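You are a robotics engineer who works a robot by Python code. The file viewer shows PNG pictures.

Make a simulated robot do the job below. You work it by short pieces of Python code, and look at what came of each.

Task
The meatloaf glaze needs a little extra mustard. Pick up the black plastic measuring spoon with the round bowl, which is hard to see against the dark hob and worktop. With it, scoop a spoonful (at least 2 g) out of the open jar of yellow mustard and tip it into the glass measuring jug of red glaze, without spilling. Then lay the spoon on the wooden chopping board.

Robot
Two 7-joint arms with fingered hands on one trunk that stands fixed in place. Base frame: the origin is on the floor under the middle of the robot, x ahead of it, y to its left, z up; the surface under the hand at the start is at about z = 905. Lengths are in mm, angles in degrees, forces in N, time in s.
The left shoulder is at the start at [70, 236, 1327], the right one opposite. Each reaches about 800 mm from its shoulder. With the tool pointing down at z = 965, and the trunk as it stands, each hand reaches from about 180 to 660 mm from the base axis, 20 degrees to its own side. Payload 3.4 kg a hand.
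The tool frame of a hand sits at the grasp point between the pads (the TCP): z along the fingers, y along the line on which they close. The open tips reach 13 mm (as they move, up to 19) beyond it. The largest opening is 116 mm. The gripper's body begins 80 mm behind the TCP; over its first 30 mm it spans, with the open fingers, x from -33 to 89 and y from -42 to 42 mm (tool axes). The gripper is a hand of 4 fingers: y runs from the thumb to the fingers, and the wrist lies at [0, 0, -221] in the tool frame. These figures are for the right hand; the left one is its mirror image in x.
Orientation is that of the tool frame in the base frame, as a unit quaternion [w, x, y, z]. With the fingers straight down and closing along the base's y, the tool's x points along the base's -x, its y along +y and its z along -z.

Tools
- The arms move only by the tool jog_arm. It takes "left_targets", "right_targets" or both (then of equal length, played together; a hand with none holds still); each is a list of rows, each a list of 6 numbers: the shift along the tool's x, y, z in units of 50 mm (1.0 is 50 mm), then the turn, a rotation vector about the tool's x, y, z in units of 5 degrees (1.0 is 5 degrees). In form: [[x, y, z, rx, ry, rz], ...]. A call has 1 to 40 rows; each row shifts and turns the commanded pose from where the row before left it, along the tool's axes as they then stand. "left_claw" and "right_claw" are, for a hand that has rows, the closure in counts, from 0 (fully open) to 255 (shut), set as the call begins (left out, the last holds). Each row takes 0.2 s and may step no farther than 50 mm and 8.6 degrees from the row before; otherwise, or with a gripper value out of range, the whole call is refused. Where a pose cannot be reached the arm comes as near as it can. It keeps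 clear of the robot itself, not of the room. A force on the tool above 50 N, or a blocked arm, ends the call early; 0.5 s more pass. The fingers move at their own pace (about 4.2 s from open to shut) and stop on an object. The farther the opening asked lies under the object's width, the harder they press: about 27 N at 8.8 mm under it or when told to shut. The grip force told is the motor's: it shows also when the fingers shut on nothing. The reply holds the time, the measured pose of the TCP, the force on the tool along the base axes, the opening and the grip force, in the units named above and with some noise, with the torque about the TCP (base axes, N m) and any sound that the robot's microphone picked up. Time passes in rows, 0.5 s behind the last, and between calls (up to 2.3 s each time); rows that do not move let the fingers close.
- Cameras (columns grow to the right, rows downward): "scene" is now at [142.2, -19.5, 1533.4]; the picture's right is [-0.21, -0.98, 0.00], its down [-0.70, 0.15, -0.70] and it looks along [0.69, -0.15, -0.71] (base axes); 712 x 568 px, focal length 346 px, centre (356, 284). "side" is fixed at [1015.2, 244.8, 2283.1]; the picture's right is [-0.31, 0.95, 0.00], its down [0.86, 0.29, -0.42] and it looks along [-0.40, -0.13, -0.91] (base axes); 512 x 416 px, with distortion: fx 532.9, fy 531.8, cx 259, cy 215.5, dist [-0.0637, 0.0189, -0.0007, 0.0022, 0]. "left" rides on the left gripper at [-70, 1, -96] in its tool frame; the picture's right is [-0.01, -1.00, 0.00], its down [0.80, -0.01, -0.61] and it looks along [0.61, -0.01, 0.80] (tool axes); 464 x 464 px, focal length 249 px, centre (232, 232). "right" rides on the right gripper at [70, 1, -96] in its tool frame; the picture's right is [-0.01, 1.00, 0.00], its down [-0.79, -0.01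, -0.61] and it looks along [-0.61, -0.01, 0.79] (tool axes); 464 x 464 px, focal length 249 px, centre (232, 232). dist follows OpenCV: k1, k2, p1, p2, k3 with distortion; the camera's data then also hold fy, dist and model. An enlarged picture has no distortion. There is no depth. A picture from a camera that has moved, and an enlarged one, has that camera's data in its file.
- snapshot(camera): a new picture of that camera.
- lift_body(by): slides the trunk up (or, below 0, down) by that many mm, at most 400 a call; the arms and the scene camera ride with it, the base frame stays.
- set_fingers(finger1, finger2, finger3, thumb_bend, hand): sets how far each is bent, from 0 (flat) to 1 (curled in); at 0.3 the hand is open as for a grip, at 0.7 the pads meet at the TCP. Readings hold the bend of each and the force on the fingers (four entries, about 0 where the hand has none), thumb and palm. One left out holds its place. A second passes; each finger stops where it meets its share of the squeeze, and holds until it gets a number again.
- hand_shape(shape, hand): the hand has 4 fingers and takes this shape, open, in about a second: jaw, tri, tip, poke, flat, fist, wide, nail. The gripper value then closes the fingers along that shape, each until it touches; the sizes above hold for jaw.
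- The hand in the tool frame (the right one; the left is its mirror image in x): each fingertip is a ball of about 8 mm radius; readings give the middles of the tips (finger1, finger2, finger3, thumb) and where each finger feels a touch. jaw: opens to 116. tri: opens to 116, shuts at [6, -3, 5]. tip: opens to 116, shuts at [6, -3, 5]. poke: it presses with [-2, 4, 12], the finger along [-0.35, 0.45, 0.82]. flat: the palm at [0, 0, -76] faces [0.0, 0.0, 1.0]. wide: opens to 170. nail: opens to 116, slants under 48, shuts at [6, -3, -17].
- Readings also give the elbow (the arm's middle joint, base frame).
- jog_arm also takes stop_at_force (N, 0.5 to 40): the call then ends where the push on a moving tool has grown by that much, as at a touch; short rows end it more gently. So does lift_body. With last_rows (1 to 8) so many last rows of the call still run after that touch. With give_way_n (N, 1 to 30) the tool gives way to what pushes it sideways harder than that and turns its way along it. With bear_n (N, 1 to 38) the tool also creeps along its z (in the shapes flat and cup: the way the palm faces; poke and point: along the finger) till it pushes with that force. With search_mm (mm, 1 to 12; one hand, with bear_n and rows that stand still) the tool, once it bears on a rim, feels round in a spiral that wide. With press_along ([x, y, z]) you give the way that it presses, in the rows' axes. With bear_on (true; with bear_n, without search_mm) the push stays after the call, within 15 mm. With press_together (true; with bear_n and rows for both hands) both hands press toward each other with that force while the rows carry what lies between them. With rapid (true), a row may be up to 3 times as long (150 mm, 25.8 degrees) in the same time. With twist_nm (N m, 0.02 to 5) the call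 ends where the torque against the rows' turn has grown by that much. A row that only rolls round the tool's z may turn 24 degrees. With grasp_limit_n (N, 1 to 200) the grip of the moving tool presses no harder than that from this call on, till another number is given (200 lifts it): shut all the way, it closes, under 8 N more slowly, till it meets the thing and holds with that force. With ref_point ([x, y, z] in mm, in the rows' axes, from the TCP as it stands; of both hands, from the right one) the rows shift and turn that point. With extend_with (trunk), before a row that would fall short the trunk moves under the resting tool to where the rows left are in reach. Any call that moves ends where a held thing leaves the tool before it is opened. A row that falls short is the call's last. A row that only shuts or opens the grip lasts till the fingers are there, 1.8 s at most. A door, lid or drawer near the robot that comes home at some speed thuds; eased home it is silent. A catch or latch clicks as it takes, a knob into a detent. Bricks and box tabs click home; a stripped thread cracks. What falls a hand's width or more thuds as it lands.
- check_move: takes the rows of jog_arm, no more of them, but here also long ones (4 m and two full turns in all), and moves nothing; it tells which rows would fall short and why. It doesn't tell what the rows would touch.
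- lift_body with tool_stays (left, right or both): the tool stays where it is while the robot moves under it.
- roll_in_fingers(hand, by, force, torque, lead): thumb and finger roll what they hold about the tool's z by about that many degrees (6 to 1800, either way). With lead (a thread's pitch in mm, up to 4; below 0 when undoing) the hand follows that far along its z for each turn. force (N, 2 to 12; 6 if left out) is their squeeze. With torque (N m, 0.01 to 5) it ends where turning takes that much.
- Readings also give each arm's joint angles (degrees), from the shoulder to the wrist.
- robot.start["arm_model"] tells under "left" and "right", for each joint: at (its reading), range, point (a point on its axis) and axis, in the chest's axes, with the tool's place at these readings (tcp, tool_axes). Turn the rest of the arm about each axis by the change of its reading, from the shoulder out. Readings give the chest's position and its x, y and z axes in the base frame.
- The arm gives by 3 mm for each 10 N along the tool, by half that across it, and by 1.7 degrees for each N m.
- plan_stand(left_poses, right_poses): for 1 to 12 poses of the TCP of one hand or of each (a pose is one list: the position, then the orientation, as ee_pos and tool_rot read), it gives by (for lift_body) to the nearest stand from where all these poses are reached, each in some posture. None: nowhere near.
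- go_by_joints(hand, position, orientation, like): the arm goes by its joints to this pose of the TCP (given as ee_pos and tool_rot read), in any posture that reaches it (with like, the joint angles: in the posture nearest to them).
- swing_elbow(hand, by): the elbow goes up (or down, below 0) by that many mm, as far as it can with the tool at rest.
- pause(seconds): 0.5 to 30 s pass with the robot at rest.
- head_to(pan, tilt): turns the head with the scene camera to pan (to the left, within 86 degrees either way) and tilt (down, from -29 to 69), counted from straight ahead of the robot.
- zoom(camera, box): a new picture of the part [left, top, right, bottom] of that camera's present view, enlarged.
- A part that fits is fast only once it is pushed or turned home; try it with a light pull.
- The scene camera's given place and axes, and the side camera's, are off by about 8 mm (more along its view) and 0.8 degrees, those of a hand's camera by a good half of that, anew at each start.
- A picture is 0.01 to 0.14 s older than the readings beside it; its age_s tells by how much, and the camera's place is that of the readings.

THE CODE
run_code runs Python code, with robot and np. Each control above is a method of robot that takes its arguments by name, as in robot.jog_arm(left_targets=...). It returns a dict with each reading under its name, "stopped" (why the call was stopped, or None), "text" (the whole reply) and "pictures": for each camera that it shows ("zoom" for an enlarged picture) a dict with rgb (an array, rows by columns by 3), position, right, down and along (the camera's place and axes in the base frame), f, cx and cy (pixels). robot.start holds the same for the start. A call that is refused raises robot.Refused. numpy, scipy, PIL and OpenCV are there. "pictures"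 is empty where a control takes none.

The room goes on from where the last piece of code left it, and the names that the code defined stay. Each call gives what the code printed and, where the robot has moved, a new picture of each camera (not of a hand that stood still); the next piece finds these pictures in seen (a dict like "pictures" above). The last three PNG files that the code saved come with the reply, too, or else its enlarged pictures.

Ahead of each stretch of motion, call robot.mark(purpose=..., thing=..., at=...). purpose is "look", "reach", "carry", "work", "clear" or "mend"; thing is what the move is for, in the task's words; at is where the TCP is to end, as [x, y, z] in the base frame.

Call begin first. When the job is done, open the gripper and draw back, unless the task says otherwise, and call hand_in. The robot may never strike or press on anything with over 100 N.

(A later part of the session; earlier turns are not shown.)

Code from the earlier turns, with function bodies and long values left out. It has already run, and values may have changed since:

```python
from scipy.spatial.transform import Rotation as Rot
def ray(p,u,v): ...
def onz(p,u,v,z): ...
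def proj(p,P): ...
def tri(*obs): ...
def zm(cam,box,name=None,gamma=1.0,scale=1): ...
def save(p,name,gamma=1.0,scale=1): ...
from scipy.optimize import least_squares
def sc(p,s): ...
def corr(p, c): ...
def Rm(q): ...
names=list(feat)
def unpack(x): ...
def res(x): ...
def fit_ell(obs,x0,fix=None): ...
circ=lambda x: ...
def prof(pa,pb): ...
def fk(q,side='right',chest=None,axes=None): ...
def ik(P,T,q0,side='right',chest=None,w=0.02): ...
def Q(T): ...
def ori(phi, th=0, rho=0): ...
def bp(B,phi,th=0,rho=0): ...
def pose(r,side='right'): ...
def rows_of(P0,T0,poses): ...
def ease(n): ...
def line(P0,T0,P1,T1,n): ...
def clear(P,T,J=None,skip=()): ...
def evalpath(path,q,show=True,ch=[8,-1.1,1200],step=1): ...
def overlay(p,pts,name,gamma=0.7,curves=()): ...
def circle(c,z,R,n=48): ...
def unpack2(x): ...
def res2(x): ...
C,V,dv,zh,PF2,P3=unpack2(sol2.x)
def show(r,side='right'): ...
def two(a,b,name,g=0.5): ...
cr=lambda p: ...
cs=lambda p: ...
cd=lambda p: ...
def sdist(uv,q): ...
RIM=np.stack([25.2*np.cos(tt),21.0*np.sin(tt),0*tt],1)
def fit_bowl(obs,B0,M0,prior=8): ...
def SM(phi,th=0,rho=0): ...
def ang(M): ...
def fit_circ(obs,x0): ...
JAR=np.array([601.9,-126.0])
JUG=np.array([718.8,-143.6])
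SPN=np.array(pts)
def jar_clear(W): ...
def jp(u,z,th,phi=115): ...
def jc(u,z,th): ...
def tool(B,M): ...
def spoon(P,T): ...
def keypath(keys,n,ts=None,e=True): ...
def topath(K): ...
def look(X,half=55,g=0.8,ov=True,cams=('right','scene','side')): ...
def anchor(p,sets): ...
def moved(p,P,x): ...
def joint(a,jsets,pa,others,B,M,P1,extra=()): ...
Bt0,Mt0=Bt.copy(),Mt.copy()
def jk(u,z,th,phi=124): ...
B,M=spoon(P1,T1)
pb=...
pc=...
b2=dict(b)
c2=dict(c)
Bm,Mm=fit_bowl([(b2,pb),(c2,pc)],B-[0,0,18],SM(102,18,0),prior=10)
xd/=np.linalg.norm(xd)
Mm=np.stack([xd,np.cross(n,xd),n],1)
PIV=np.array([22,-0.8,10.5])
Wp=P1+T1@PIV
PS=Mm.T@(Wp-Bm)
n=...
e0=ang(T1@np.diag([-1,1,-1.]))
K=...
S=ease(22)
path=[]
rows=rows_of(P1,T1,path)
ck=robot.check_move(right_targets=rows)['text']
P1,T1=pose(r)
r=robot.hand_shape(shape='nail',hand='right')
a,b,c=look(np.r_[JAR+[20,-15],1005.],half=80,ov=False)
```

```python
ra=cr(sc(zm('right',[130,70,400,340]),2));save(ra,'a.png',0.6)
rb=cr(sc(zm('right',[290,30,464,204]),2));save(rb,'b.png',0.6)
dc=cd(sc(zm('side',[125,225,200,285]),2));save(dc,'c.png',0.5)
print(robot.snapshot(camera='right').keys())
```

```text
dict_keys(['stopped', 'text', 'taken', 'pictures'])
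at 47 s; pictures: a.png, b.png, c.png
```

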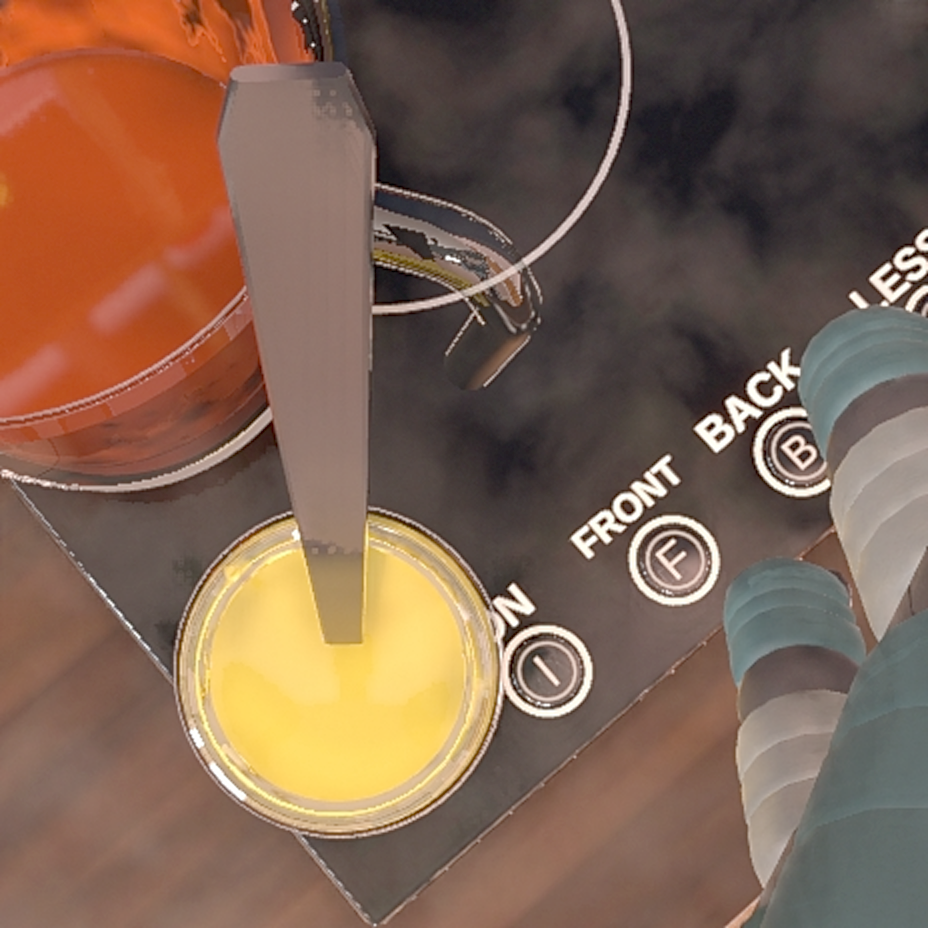

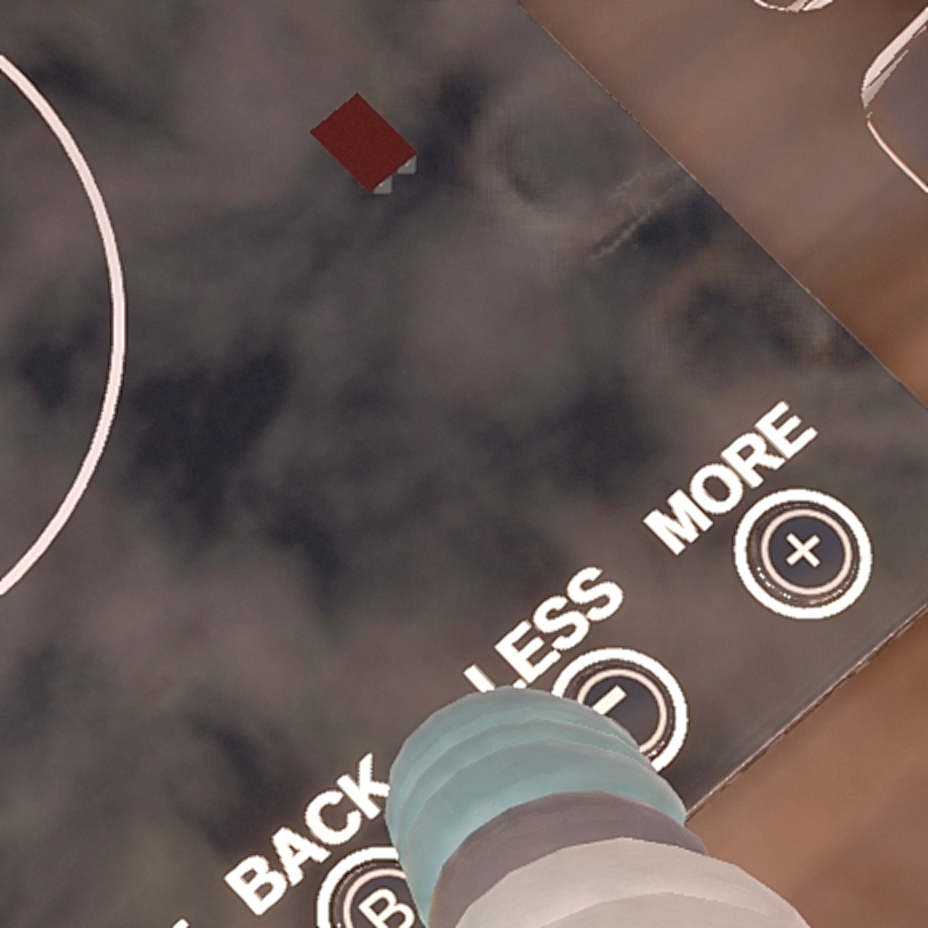

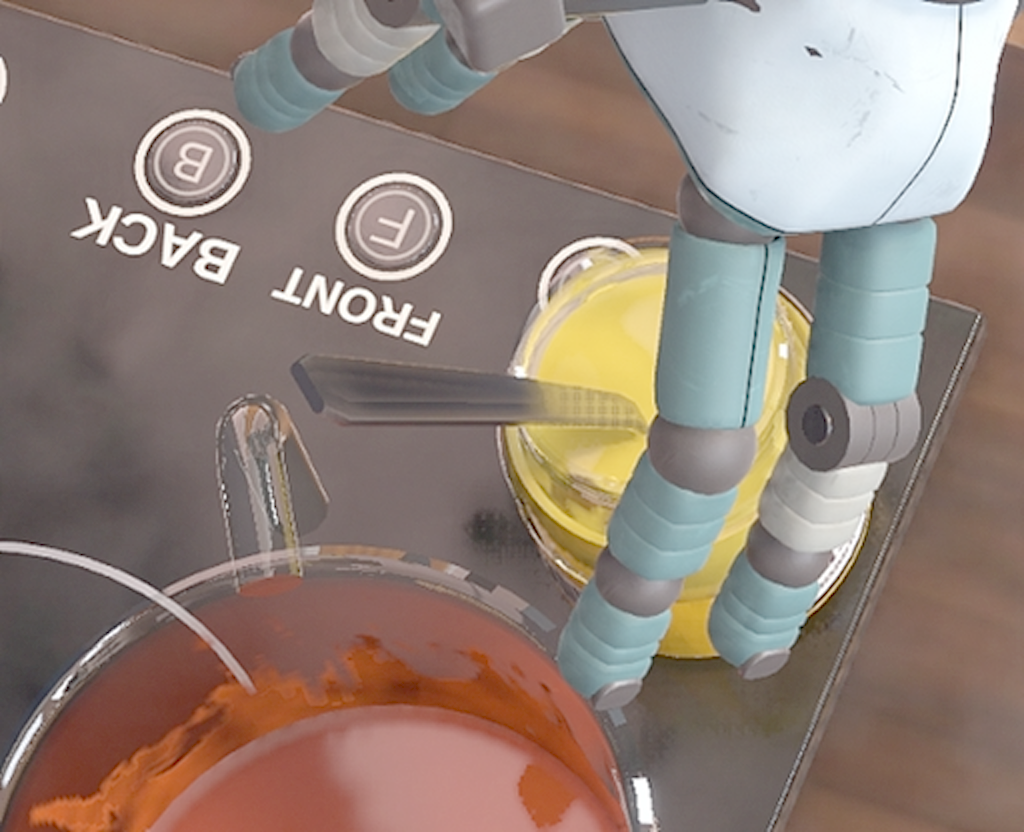

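```python
FW={n:np.r_[PF2[i],zh] for i,n in enumerate(names)}
P1,T1=pose(r)
def handfit(ob,P1):
    def res(x):
        r=[]
        for n,p,u,v in ob:
            q=moved(p,P1,x);r+=list((proj(q,FW[n])-[u,v])*np.linalg.norm(FW[n]-q['position'])/q['f']/.5)
        return np.r_[r,x[:3]/2.5,x[3:]/.6]
    s=least_squares(res,np.zeros(6));print('hand error',s.x,'rms',np.sqrt(np.mean(s.fun**2)));return s.x
hx=handfit([('ON',ra,548,671),('F',ra,673.5,560),('B',ra,799,451),('cL',ra,376,924),('red1',rb,363,142),('MORE',rb,804,554)],P1)
ra2=moved(ra,P1,hx)
print('side check',proj(dc,FW['F'])-[394,226],proj(dc,FW['B'])-[193,162],proj(dc,FW['cL'])-[980,314])
e1,_=tri((ra2,351,76),(dc,300,361));print(e1,_)
e2,_=tri((ra2,230,80),(dc,326,407));print(e2,_)
w1,_=tri((ra2,377,140),(dc,311,354));print(w1,_)
w2,_=tri((ra2,217,143),(dc,350,423));print(w2,_,np.linalg.norm(w1-w2),np.linalg.norm(e1-e2))
b2=dict(b);b2['position']=b['position']+[-.5,-.2,-.5]
m1,_=tri((ra2,361,643),(b2,520,668));print(m1,_)
m2,_=tri((ra2,326,644),(b2,484,657));print(m2,_,onz(ra2,343.5,643.5,962))
End=(e1+e2)/2;Ent=(m1+m2)/2;d=Ent-End;L=np.linalg.norm(d);print('len',L,'az',np.degrees(np.arctan2(d[1],d[0])),'incl',np.degrees(np.arcsin(-d[2]/L)))
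Pt=P1+hx[:3];Tt=Rot.from_rotvec(np.radians(hx[3:])).as_matrix()@T1
print('in tool',Tt.T@(End-Pt),Tt.T@(Ent-Pt),Tt.T@(w1-w2))
```

```text
hand error [ 1.02 -0.1   1.36  0.24 -0.06  0.04] rms 0.43070379629024497
side check [-0.9   1.18] [-1.08  1.44] [-1.29 -1.89]
[ 644.69 -166.26 1056.81] [0.6, 0.6]
[ 651.66 -157.57 1057.25] [0.2, 0.2]
[ 640.99 -166.74 1050.64] [0.4, 0.4]
[ 651.27 -154.26 1050.9 ] [0.2, 0.2] 16.166006313468177 11.149356535560903
[ 602.7  -133.12  962.17] [0.6, 0.6]
[ 607.12 -127.34  962.29] [0.3, 0.3] [ 605.03 -129.77  962.  ]
len 108.91793177502674 az 143.7884647304302 incl 60.50489302518824
in tool [48.86 -1.26  0.83] [-54.87   2.81  33.8 ] [-0.01 16.16  0.18]
at 47 s; pictures: none, as the robot has not moved
```

```python
lat=(w1-w2)/np.linalg.norm(w1-w2);dd=d/L;lat-=dd*(lat@dd);lat/=np.linalg.norm(lat)
Mc=np.stack([dd,lat,np.cross(dd,lat)],1)
Ms=Mc@Rot.from_euler('y',5.0,degrees=True).as_matrix()      # spoon frame
Bs=End-Ms@[-141,0,-8.3];print(Bs,ang(Ms),jar_clear(Bs+SPN[:-20]@Ms.T))
Mh=Ms@Rot.from_euler('y',-6.2,degrees=True).as_matrix()     # straight part of the handle
Tg=Mh@np.diag([-1,1,-1.])
def Hpt(s): return Bs+Ms@[-s,0,np.interp(s,[25,36,46,141],[0,2,2,-8.3])]
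dR=Rot.from_rotvec(np.radians(hx[3:])).as_matrix()
Pg=Hpt(108)-Tg@[8,-2,8]
path=line(P1,T1,Pg-hx[:3],dR.T@Tg,16);print(Pg,[ (Pg+Tg@t).round(0) for t in([-19,-66,5],[-19,-22,11])])
rows=rows_of(P1,T1,path)
ck=robot.check_move(right_targets=rows)['text'];assert ck.startswith('every row'),ck
robot.mark(purpose='mend',thing='black plastic measuring spoon',at=[float(v) for v in path[-1][0]])
r=robot.jog_arm(right_targets=rows,right_claw=195);show(r)
a,b,c=look(np.r_[JAR+[20,-15],1010.],half=70,ov=False)
```

```text
[ 594.81 -123.05  932.17] [144.29  65.5    2.86] 0.019512456563916203
[ 624.65 -146.7  1025.73] [array([ 661.,  -92., 1005.]), array([ 638., -130., 1003.])]
stopped: None t 51.3
  ee_pos [622.7, -147.6, 1022.1]
  tool_rot [0.174, 0.822, -0.28, 0.465]
  force [0.6, -0.3, 0.1]
  mean force None
  torque [0.02, 0.0, 0.0]
  grip_width 27.6
  grasp_force 0.0
  bend [0.65, 0.65, 0.65, 0.48]
  finger forces [0.0, 0.0, 0.0, 0.0, 0.1, 0.0]
  fingertips [[18.6, 22.6, -17.1], [-19.5, 22.5, -18.0], [-19.0, -21.3, -17.8], [18.5, -21.2, -17.7]]
  touch None
  joint angles [97.8, 15.8, -111.6, 87.1, -136.6, 94.9, 23.7]
  elbow [341.4, -282.5, 1232.7]
  chest [3.6, 1.5, 1204.1]
at 53 s; pictures: scene, right, side, a.png, b.png, c.png
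```

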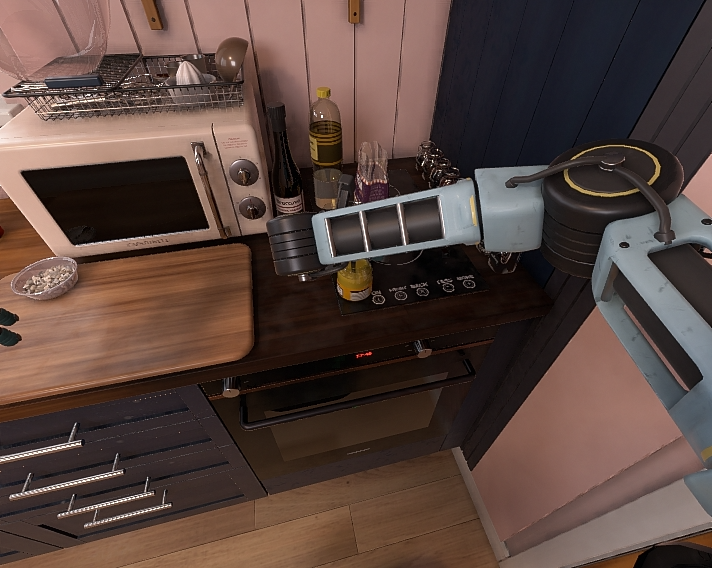

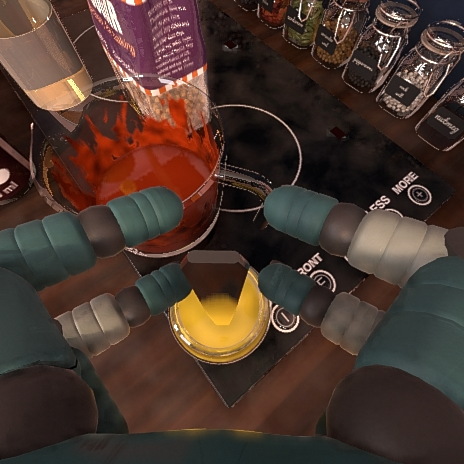

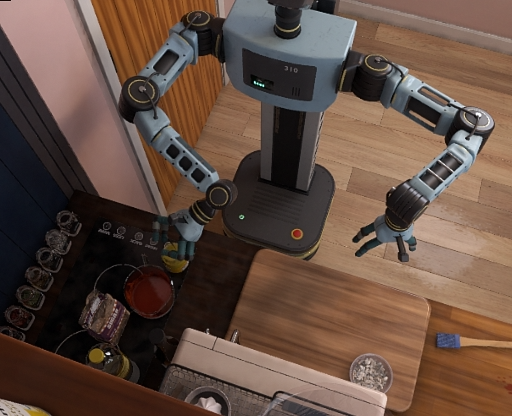

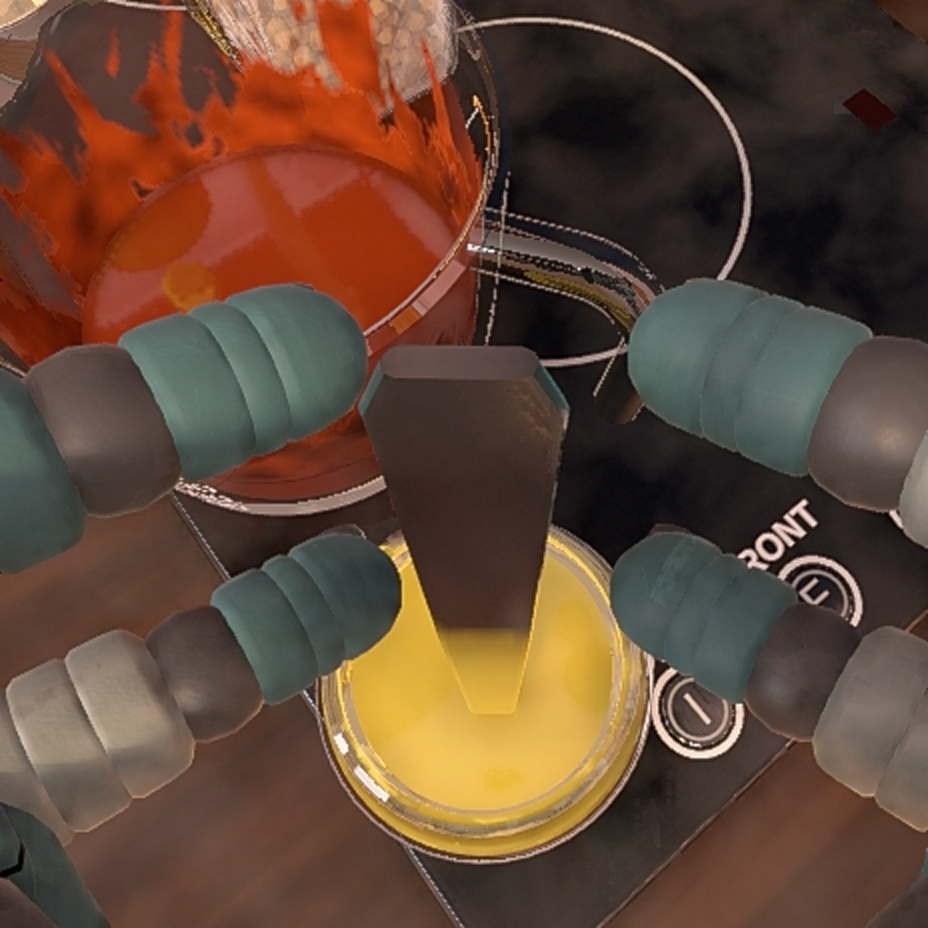

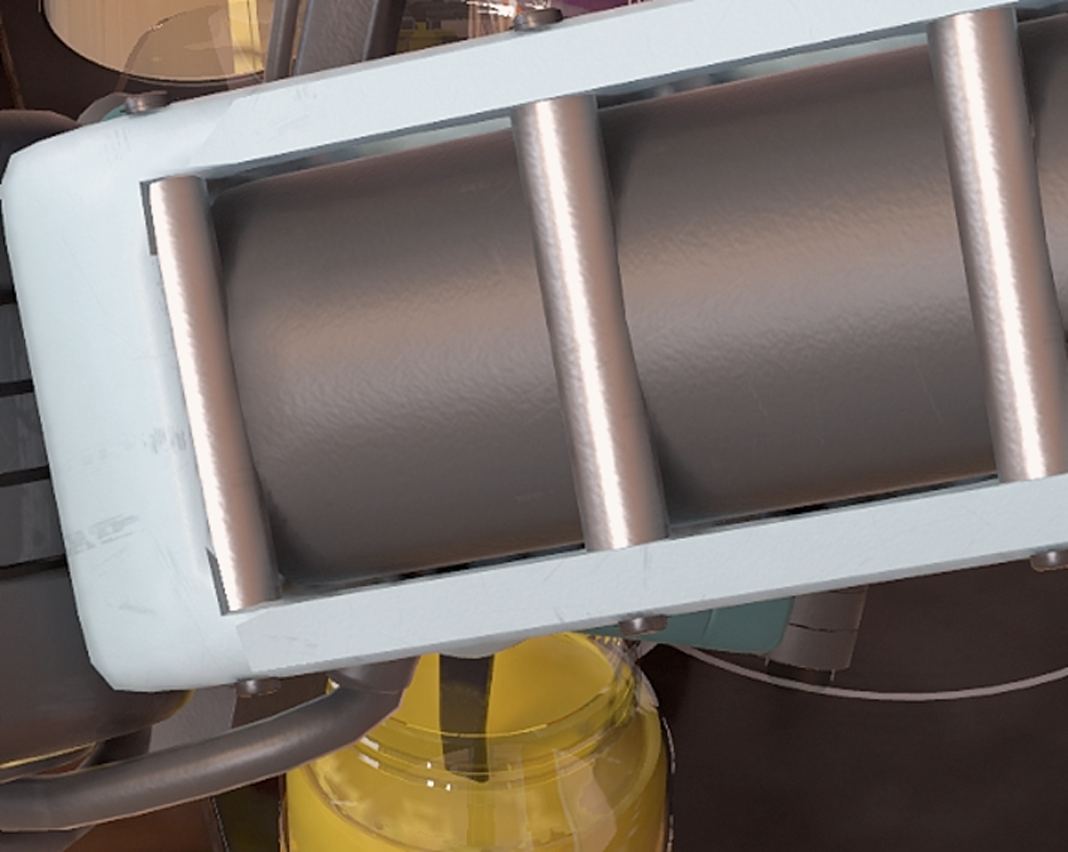

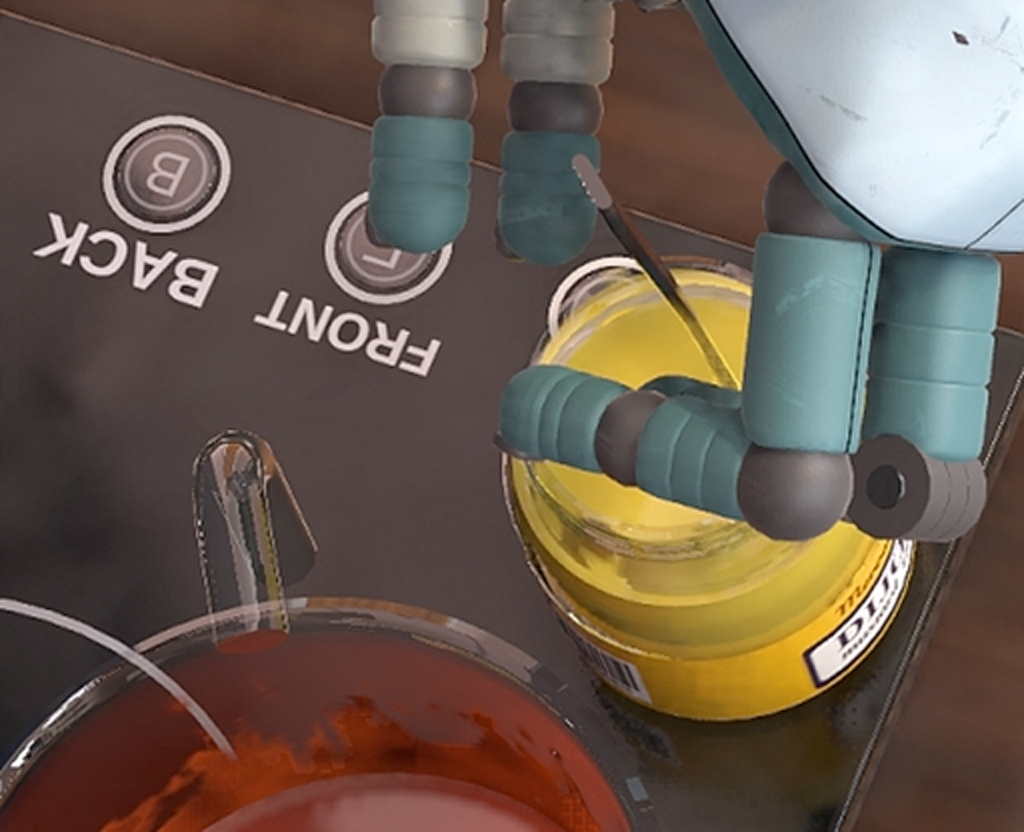

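```python
a_old,c_old=a,c
a,b,c=look(np.r_[JAR+[20,-15],1010.],half=70,ov=False)
two(a_old,a,'a.png');two(c_old,c,'c.png')
rb=cr(sc(zm('right',[164,110,464,410]),2));save(rb,'b.png',0.6)
```

```text
at 53 s; pictures: a.png, c.png, b.png
```

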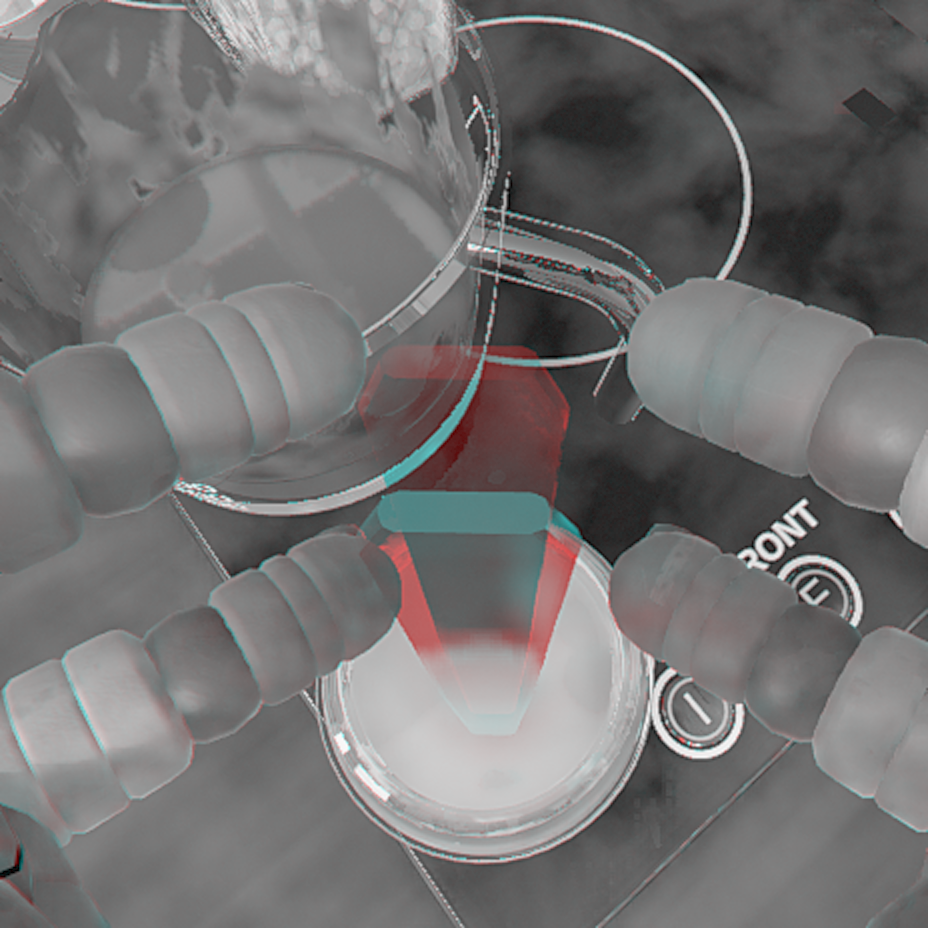

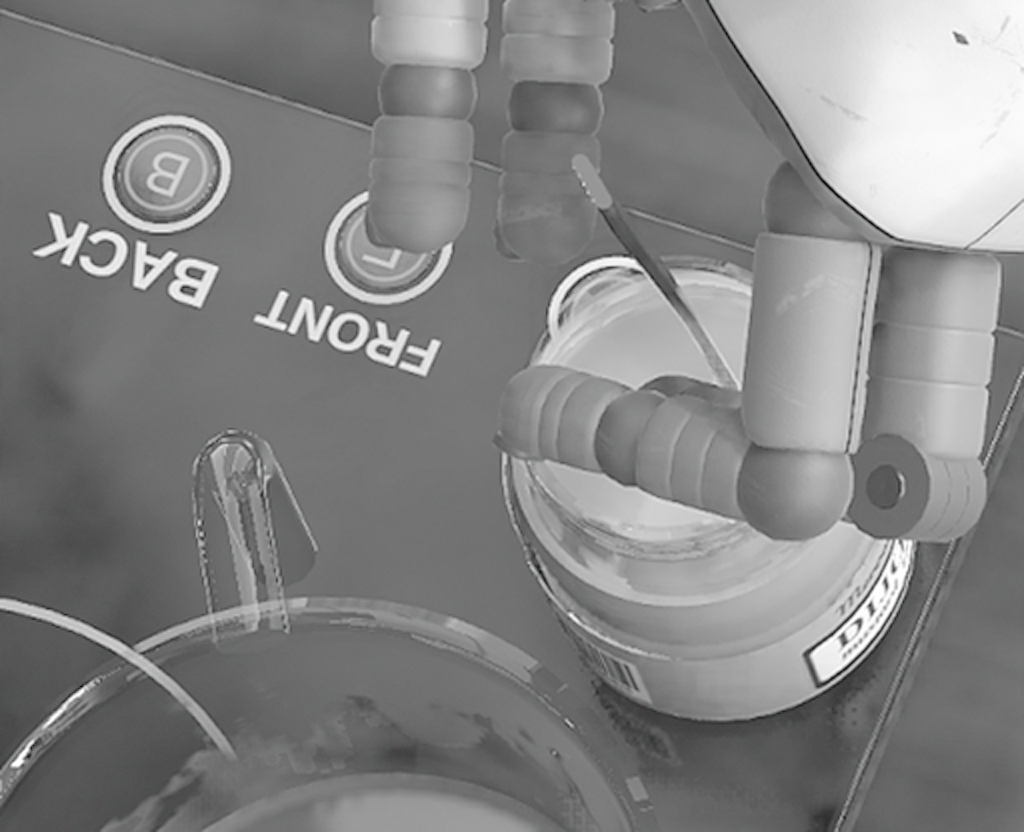

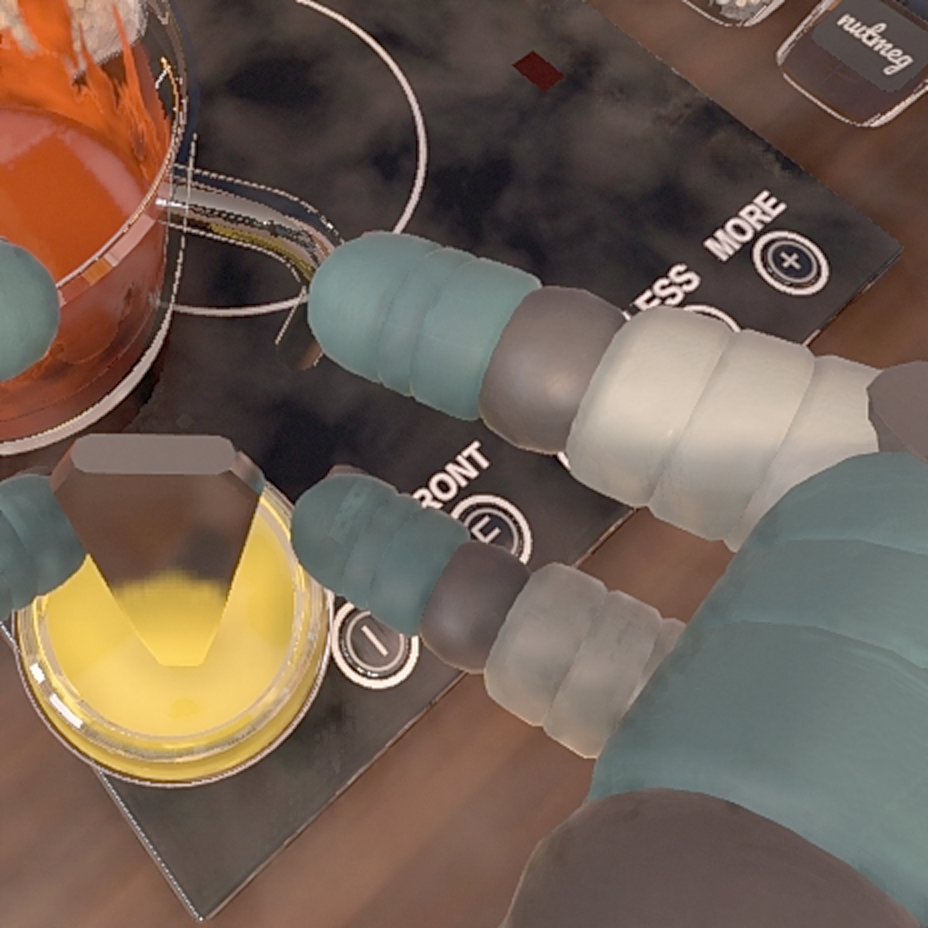

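```python
P1,T1=pose(r)
hx=handfit([('ON',rb,374,642),('cL',rb,202,918),('red1',rb,538,71),('MORE',rb,791,262),('cR',rb,903,246)],P1)
Pt=P1+hx[:3];Tt=Rot.from_rotvec(np.radians(hx[3:])).as_matrix()@T1
rb2=moved(rb,P1,hx);ao=moved(a_old,P1,hx)
End2,_=tri((rb2,153,472),(c,597,180));print(End2,_)
def bywidth(p,u1,v1,u2,v2,w):
    o,d1=ray(p,u1,v1);o,d2=ray(p,u2,v2);k=w/np.linalg.norm(d1-d2);return o+k*(d1+d2)/2
print('by width now',bywidth(rb2,52,483,264,482,16.1),'before',bywidth(ao,361,414,570,414,16.1),'first',bywidth(ra2,377,140,217,143,16.1))
Ent2=onz(rb2,181,665,962);Ent1=onz(ao,494,714,962);print(Ent2,Ent1,Ent)
o,dr=ray(ao,460,378);End1=onz(ao,460,378,End2[2]-1.5)
for E,N in((End,Ent),(End1,Ent1),(End2,Ent2)):
    d=N-E;L=np.linalg.norm(d);h=d[:2]@[np.cos(np.radians(144)),np.sin(np.radians(144))];print(E,'len',L,'theta',np.degrees(np.arctan2(-d[2],h))+5,'tool',Tt.T@(E-Pt),Tt.T@(N-Pt))
save(b,'b.png',0.7)
```

```text
hand error [ 0.67  0.49  1.38  0.39 -0.04  0.  ] rms 0.8044078321318838
[ 599.11 -126.43 1074.02] [0.1, 0.1]
by width now [ 599.31 -126.94 1069.63] before [ 607.59 -133.16 1069.12] first [ 645.48 -160.38 1052.05]
[ 591.78 -120.11  962.  ] [ 594.61 -122.54  962.  ] [ 604.91 -130.23  962.23]
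[ 648.17 -161.91 1057.03] len 108.91793177502674 theta 65.50506036689474 tool [43.53 -3.17  7.45] [-65.37  -2.95   9.81]
[ 608.92 -133.81 1072.52] len 112.00639503685159 theta 85.64651472146136 tool [ 32.17  -0.46 -41.89] [-72.13  -2.57  -1.12]
[ 599.11 -126.43 1074.02] len 112.43246590164016 theta 90.07827559870942 tool [ 27.19  -0.11 -53.2 ] [-74.03  -2.72  -4.33]
at 53 s; pictures: b.png
```

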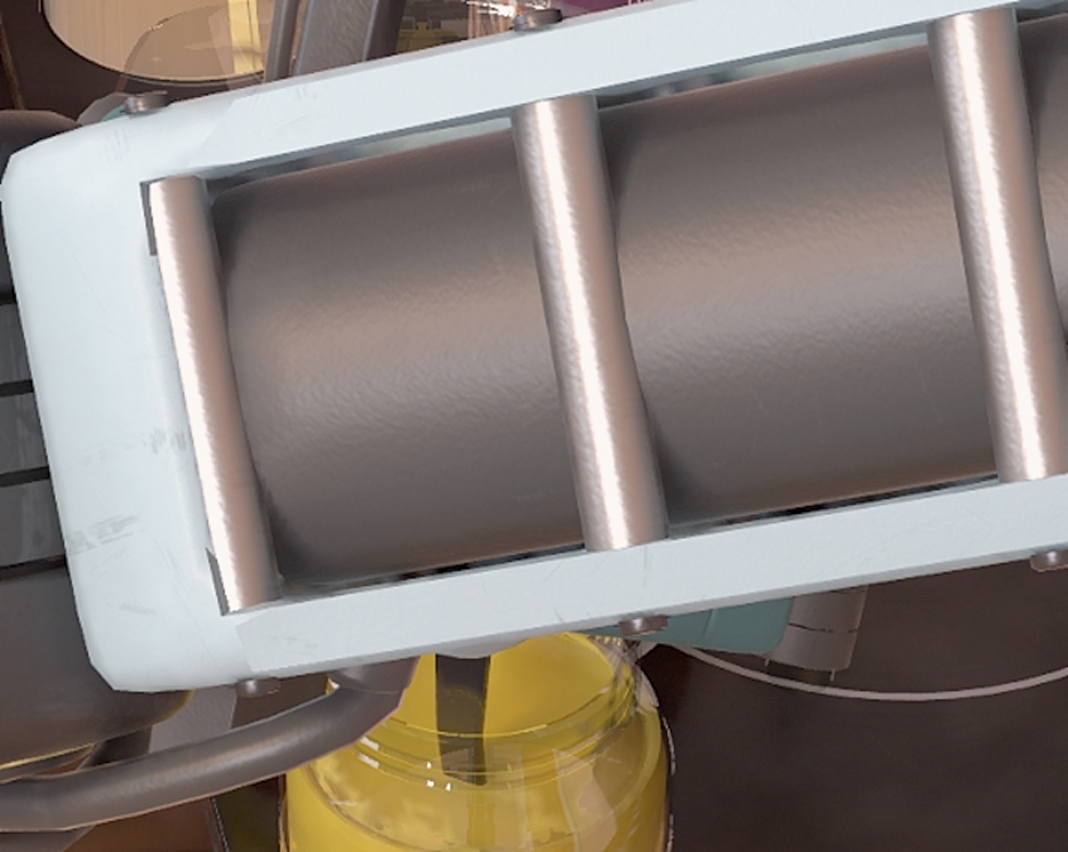

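```python
lat2=bywidth(rb2,52,483,264,482,16.1);o,d1=ray(rb2,264,482);o,d2=ray(rb2,52,483)
la=onz(rb2,264,482,1067)-onz(rb2,52,483,1067);print('spoon yaw',np.degrees(np.arctan2(la[1],la[0]))-90+360)
dR=Rot.from_rotvec(np.radians(hx[3:])).as_matrix()
for tilt in(78,82,86):
    Tg=ori(144,tilt,0)
    Hc=Ent2+(End2-Ent2)*(92-28.6)/112.4
    Pg=Hc-Tg@[0,0,-7]
    path=line(P1,T1,Pg-hx[:3],dR.T@Tg,14);print(Pg)
    evalpath(path,np.array(r['right_joint angles']),ch=r['chest position'],step=13)
    print(robot.check_move(right_targets=rows_of(P1,T1,path))['text'])
```

```text
spoon yaw 141.65054227192329
[ 601.45 -127.7  1023.73]
   0 [ 622. -147. 1022.] tilt 60 [  97.   16. -112.   86. -137.   94.   23.] 0.0 ('jarneck', 6.3) 461
   13 [ 601. -128. 1022.] tilt 78 [  96.    9. -121.   90. -151.  104.   35.] 0.0 ('jarneck', 6.4) 448
every row is in reach
right fingertips at the last pose, as now bent (base frame): [[578.0, -138.0, 1046.0], [571.0, -133.0, 1009.0], [597.0, -98.0, 1009.0], [603.0, -102.0, 1046.0]]
[ 601.52 -127.75 1024.21]
   0 [ 622. -147. 1022.] tilt 60 [  97.   16. -112.   86. -137.   94.   23.] 0.0 ('jarneck', 6.3) 461
   13 [ 601. -128. 1023.] tilt 82 [  95.    7. -123.   89. -153.  106.   37.] 0.0 ('jarneck', 7.1) 452
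every row is in reach
right fingertips at the last pose, as now bent (base frame): [[577.0, -137.0, 1046.0], [572.0, -133.0, 1008.0], [598.0, -98.0, 1008.0], [602.0, -101.0, 1046.0]]
[ 601.56 -127.78 1024.69]
   0 [ 622. -147. 1022.] tilt 60 [  97.   16. -112.   86. -137.   94.   23.] 0.0 ('jarneck', 6.3) 461
   13 [ 601. -128. 1023.] tilt 86 [  94.    6. -126.   88. -156.  108.   38.] 0.0 ('jarneck', 7.9) 456
every row is in reach
right fingertips at the last pose, as now bent (base frame): [[576.0, -136.0, 1045.0], [573.0, -134.0, 1007.0], [599.0, -99.0, 1007.0], [601.0, -100.0, 1045.0]]
at 53 s; pictures: scene, side
```

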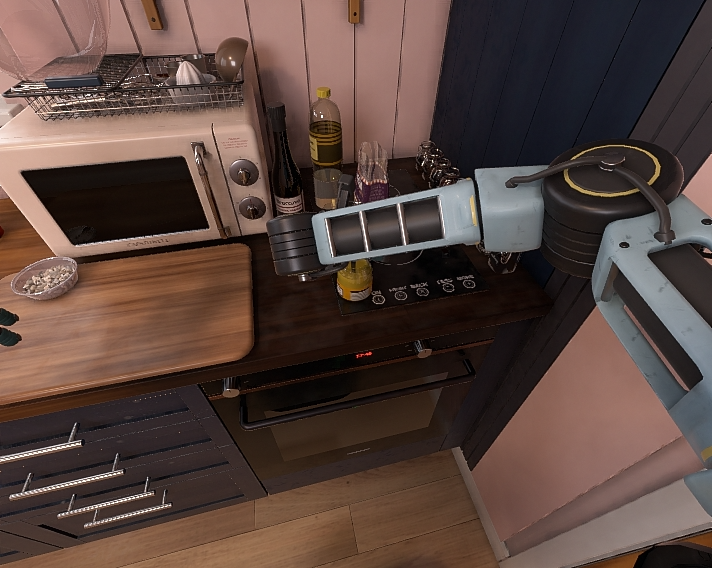

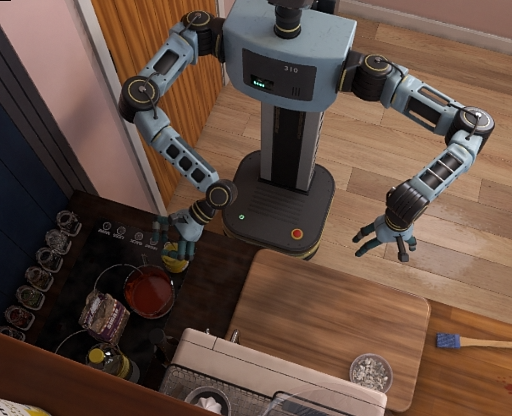

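```python
Tg=ori(143,85,0)
Hc=Ent2+(End2-Ent2)*(93-28.6)/112.4
Pg=Hc-Tg@[0,0.3,-9]
path=line(P1,T1,Pg-hx[:3],dR.T@Tg,14)
robot.mark(purpose='mend',thing='black plastic measuring spoon',at=[float(v) for v in path[-1][0]])
r=robot.jog_arm(right_targets=rows_of(P1,T1,path));show(r);print(path[-1][0])
a_old,b,c_old=look(np.r_[JAR+[-5,3],1020.],half=70,ov=False)
```

```text
stopped: None t 55.6
  ee_pos [601.9, -127.9, 1026.0]
  tool_rot [0.217, 0.699, -0.234, 0.64]
  force [-1.0, 0.1, 0.4]
  mean force None
  torque [-0.01, 0.0, 0.01]
  grip_width 27.6
  grasp_force 0.2
  bend [0.65, 0.65, 0.65, 0.48]
  finger forces [0.1, 0.1, 0.1, 0.0, 0.1, 0.0]
  fingertips [[18.6, 22.6, -17.1], [-19.5, 22.5, -18.0], [-19.0, -21.3, -17.8], [18.5, -21.2, -17.7]]
  touch None
  joint angles [99.0, 2.4, -130.2, 87.5, -146.9, 105.4, 42.3]
  elbow [345.0, -226.1, 1230.6]
  chest [3.6, 1.2, 1206.0]
[ 602.65 -129.38 1024.01]
at 56 s; pictures: scene, right, side, a.png, b.png, c.png
```

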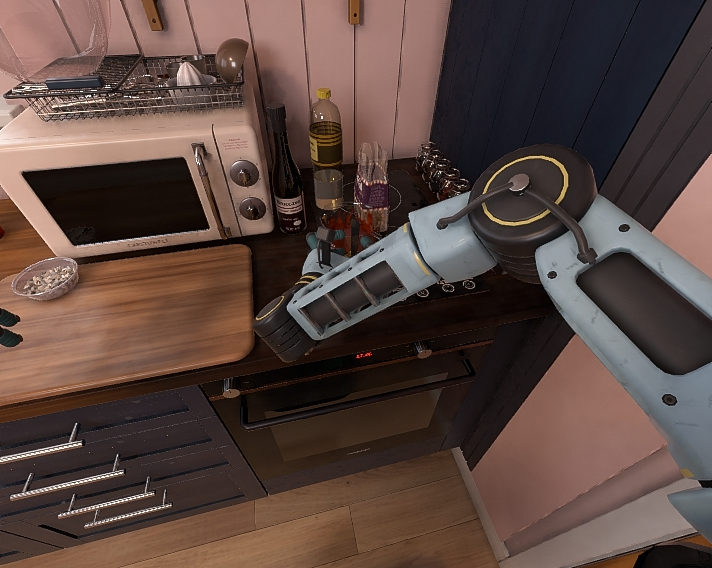

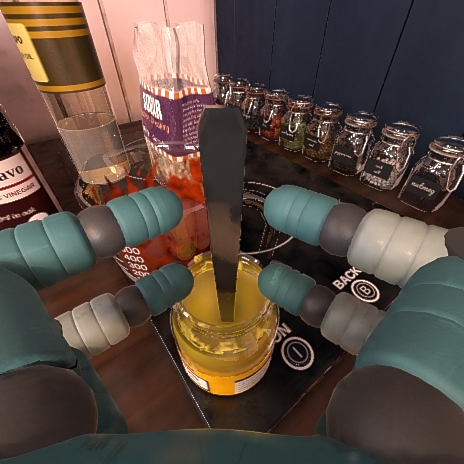

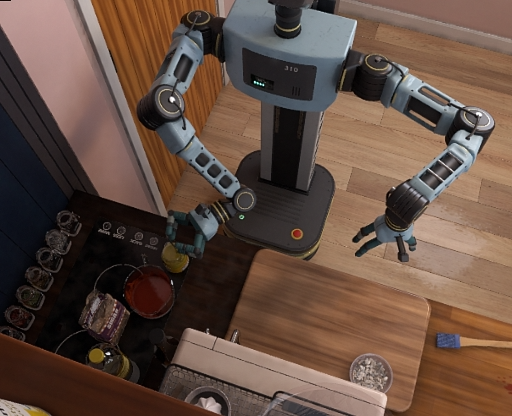

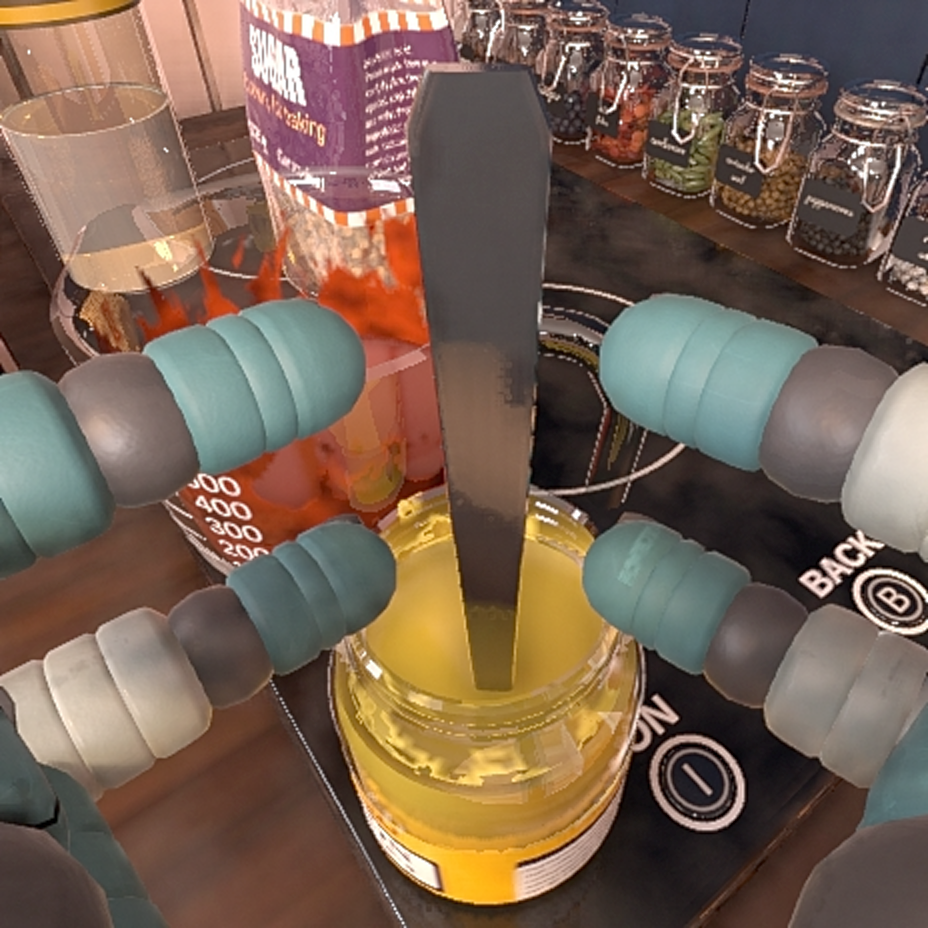

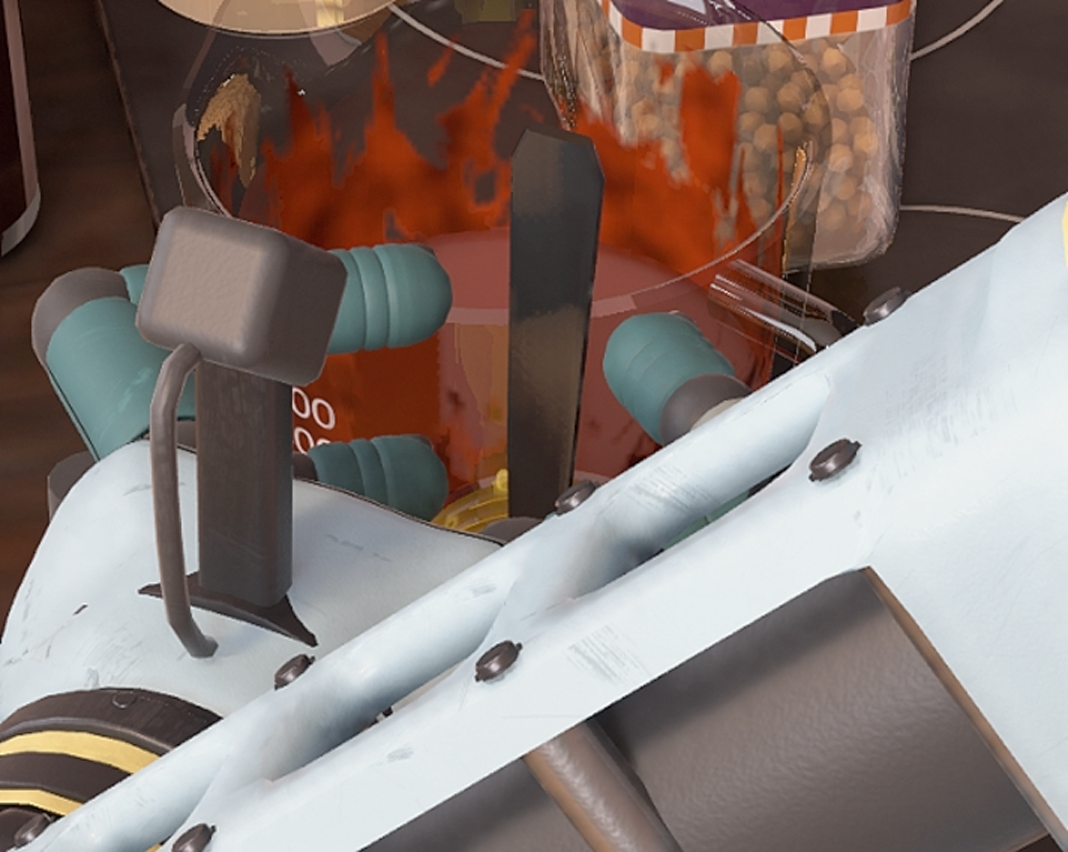

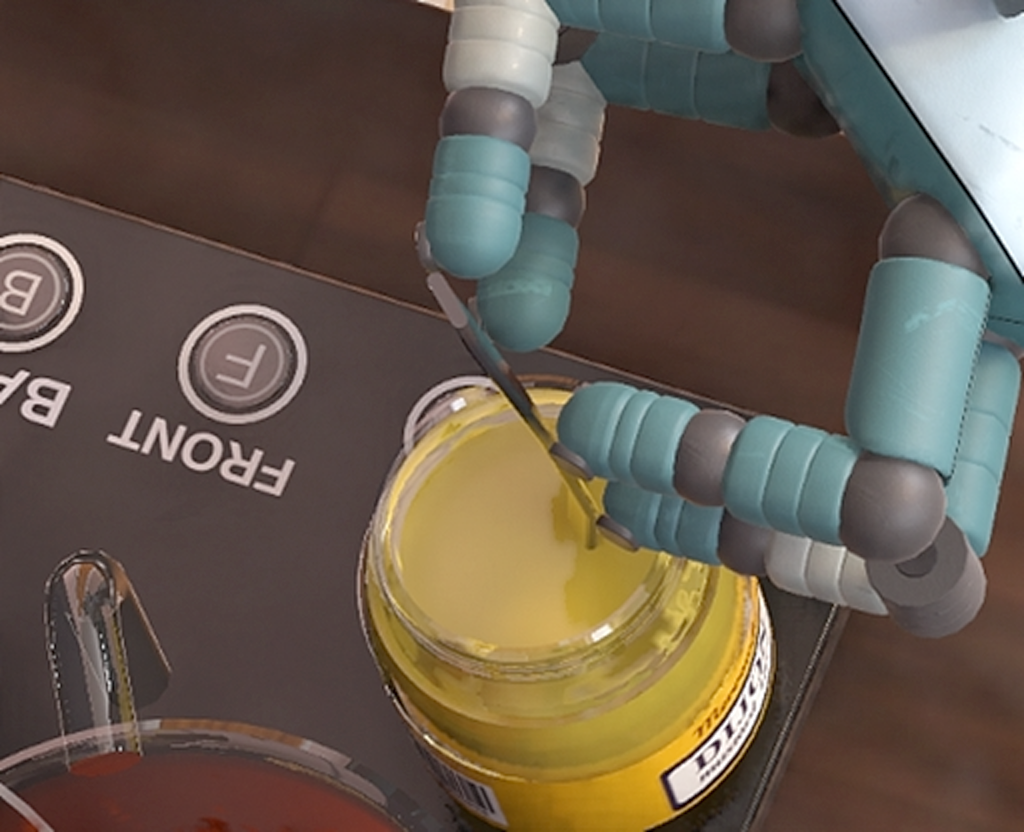

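```python
P1,T1=pose(r)
robot.mark(purpose='mend',thing='black plastic measuring spoon',at=[float(v) for v in P1+T1@[0,0,5]])
r=robot.jog_arm(right_targets=rows_of(P1,T1,line(P1,T1,P1+T1@[0,0,5],T1,3)));show(r);print(T1.T@(pose(r)[0]-P1))
a,b,c=look(np.r_[JAR+[-5,3],1030.],half=50,ov=False)
```

```text
stopped: None t 56.5
  ee_pos [606.1, -131.5, 1024.9]
  tool_rot [0.218, 0.699, -0.234, 0.64]
  force [-0.1, 0.2, 0.9]
  mean force None
  torque [0.03, -0.01, 0.01]
  grip_width 27.6
  grasp_force 0.0
  bend [0.65, 0.65, 0.65, 0.48]
  finger forces [0.0, 0.0, 0.0, 0.1, 0.1, 0.1]
  fingertips [[18.6, 22.6, -17.1], [-19.5, 22.5, -18.0], [-19.0, -21.3, -17.8], [18.5, -21.2, -17.7]]
  touch None
  joint angles [99.0, 2.6, -130.5, 87.1, -147.1, 104.9, 42.2]
  elbow [343.6, -224.2, 1230.9]
  chest [3.5, 1.3, 1206.0]
[-0.62  0.32  5.6 ]
at 57 s; pictures: scene, right, side, a.png, b.png, c.png
```

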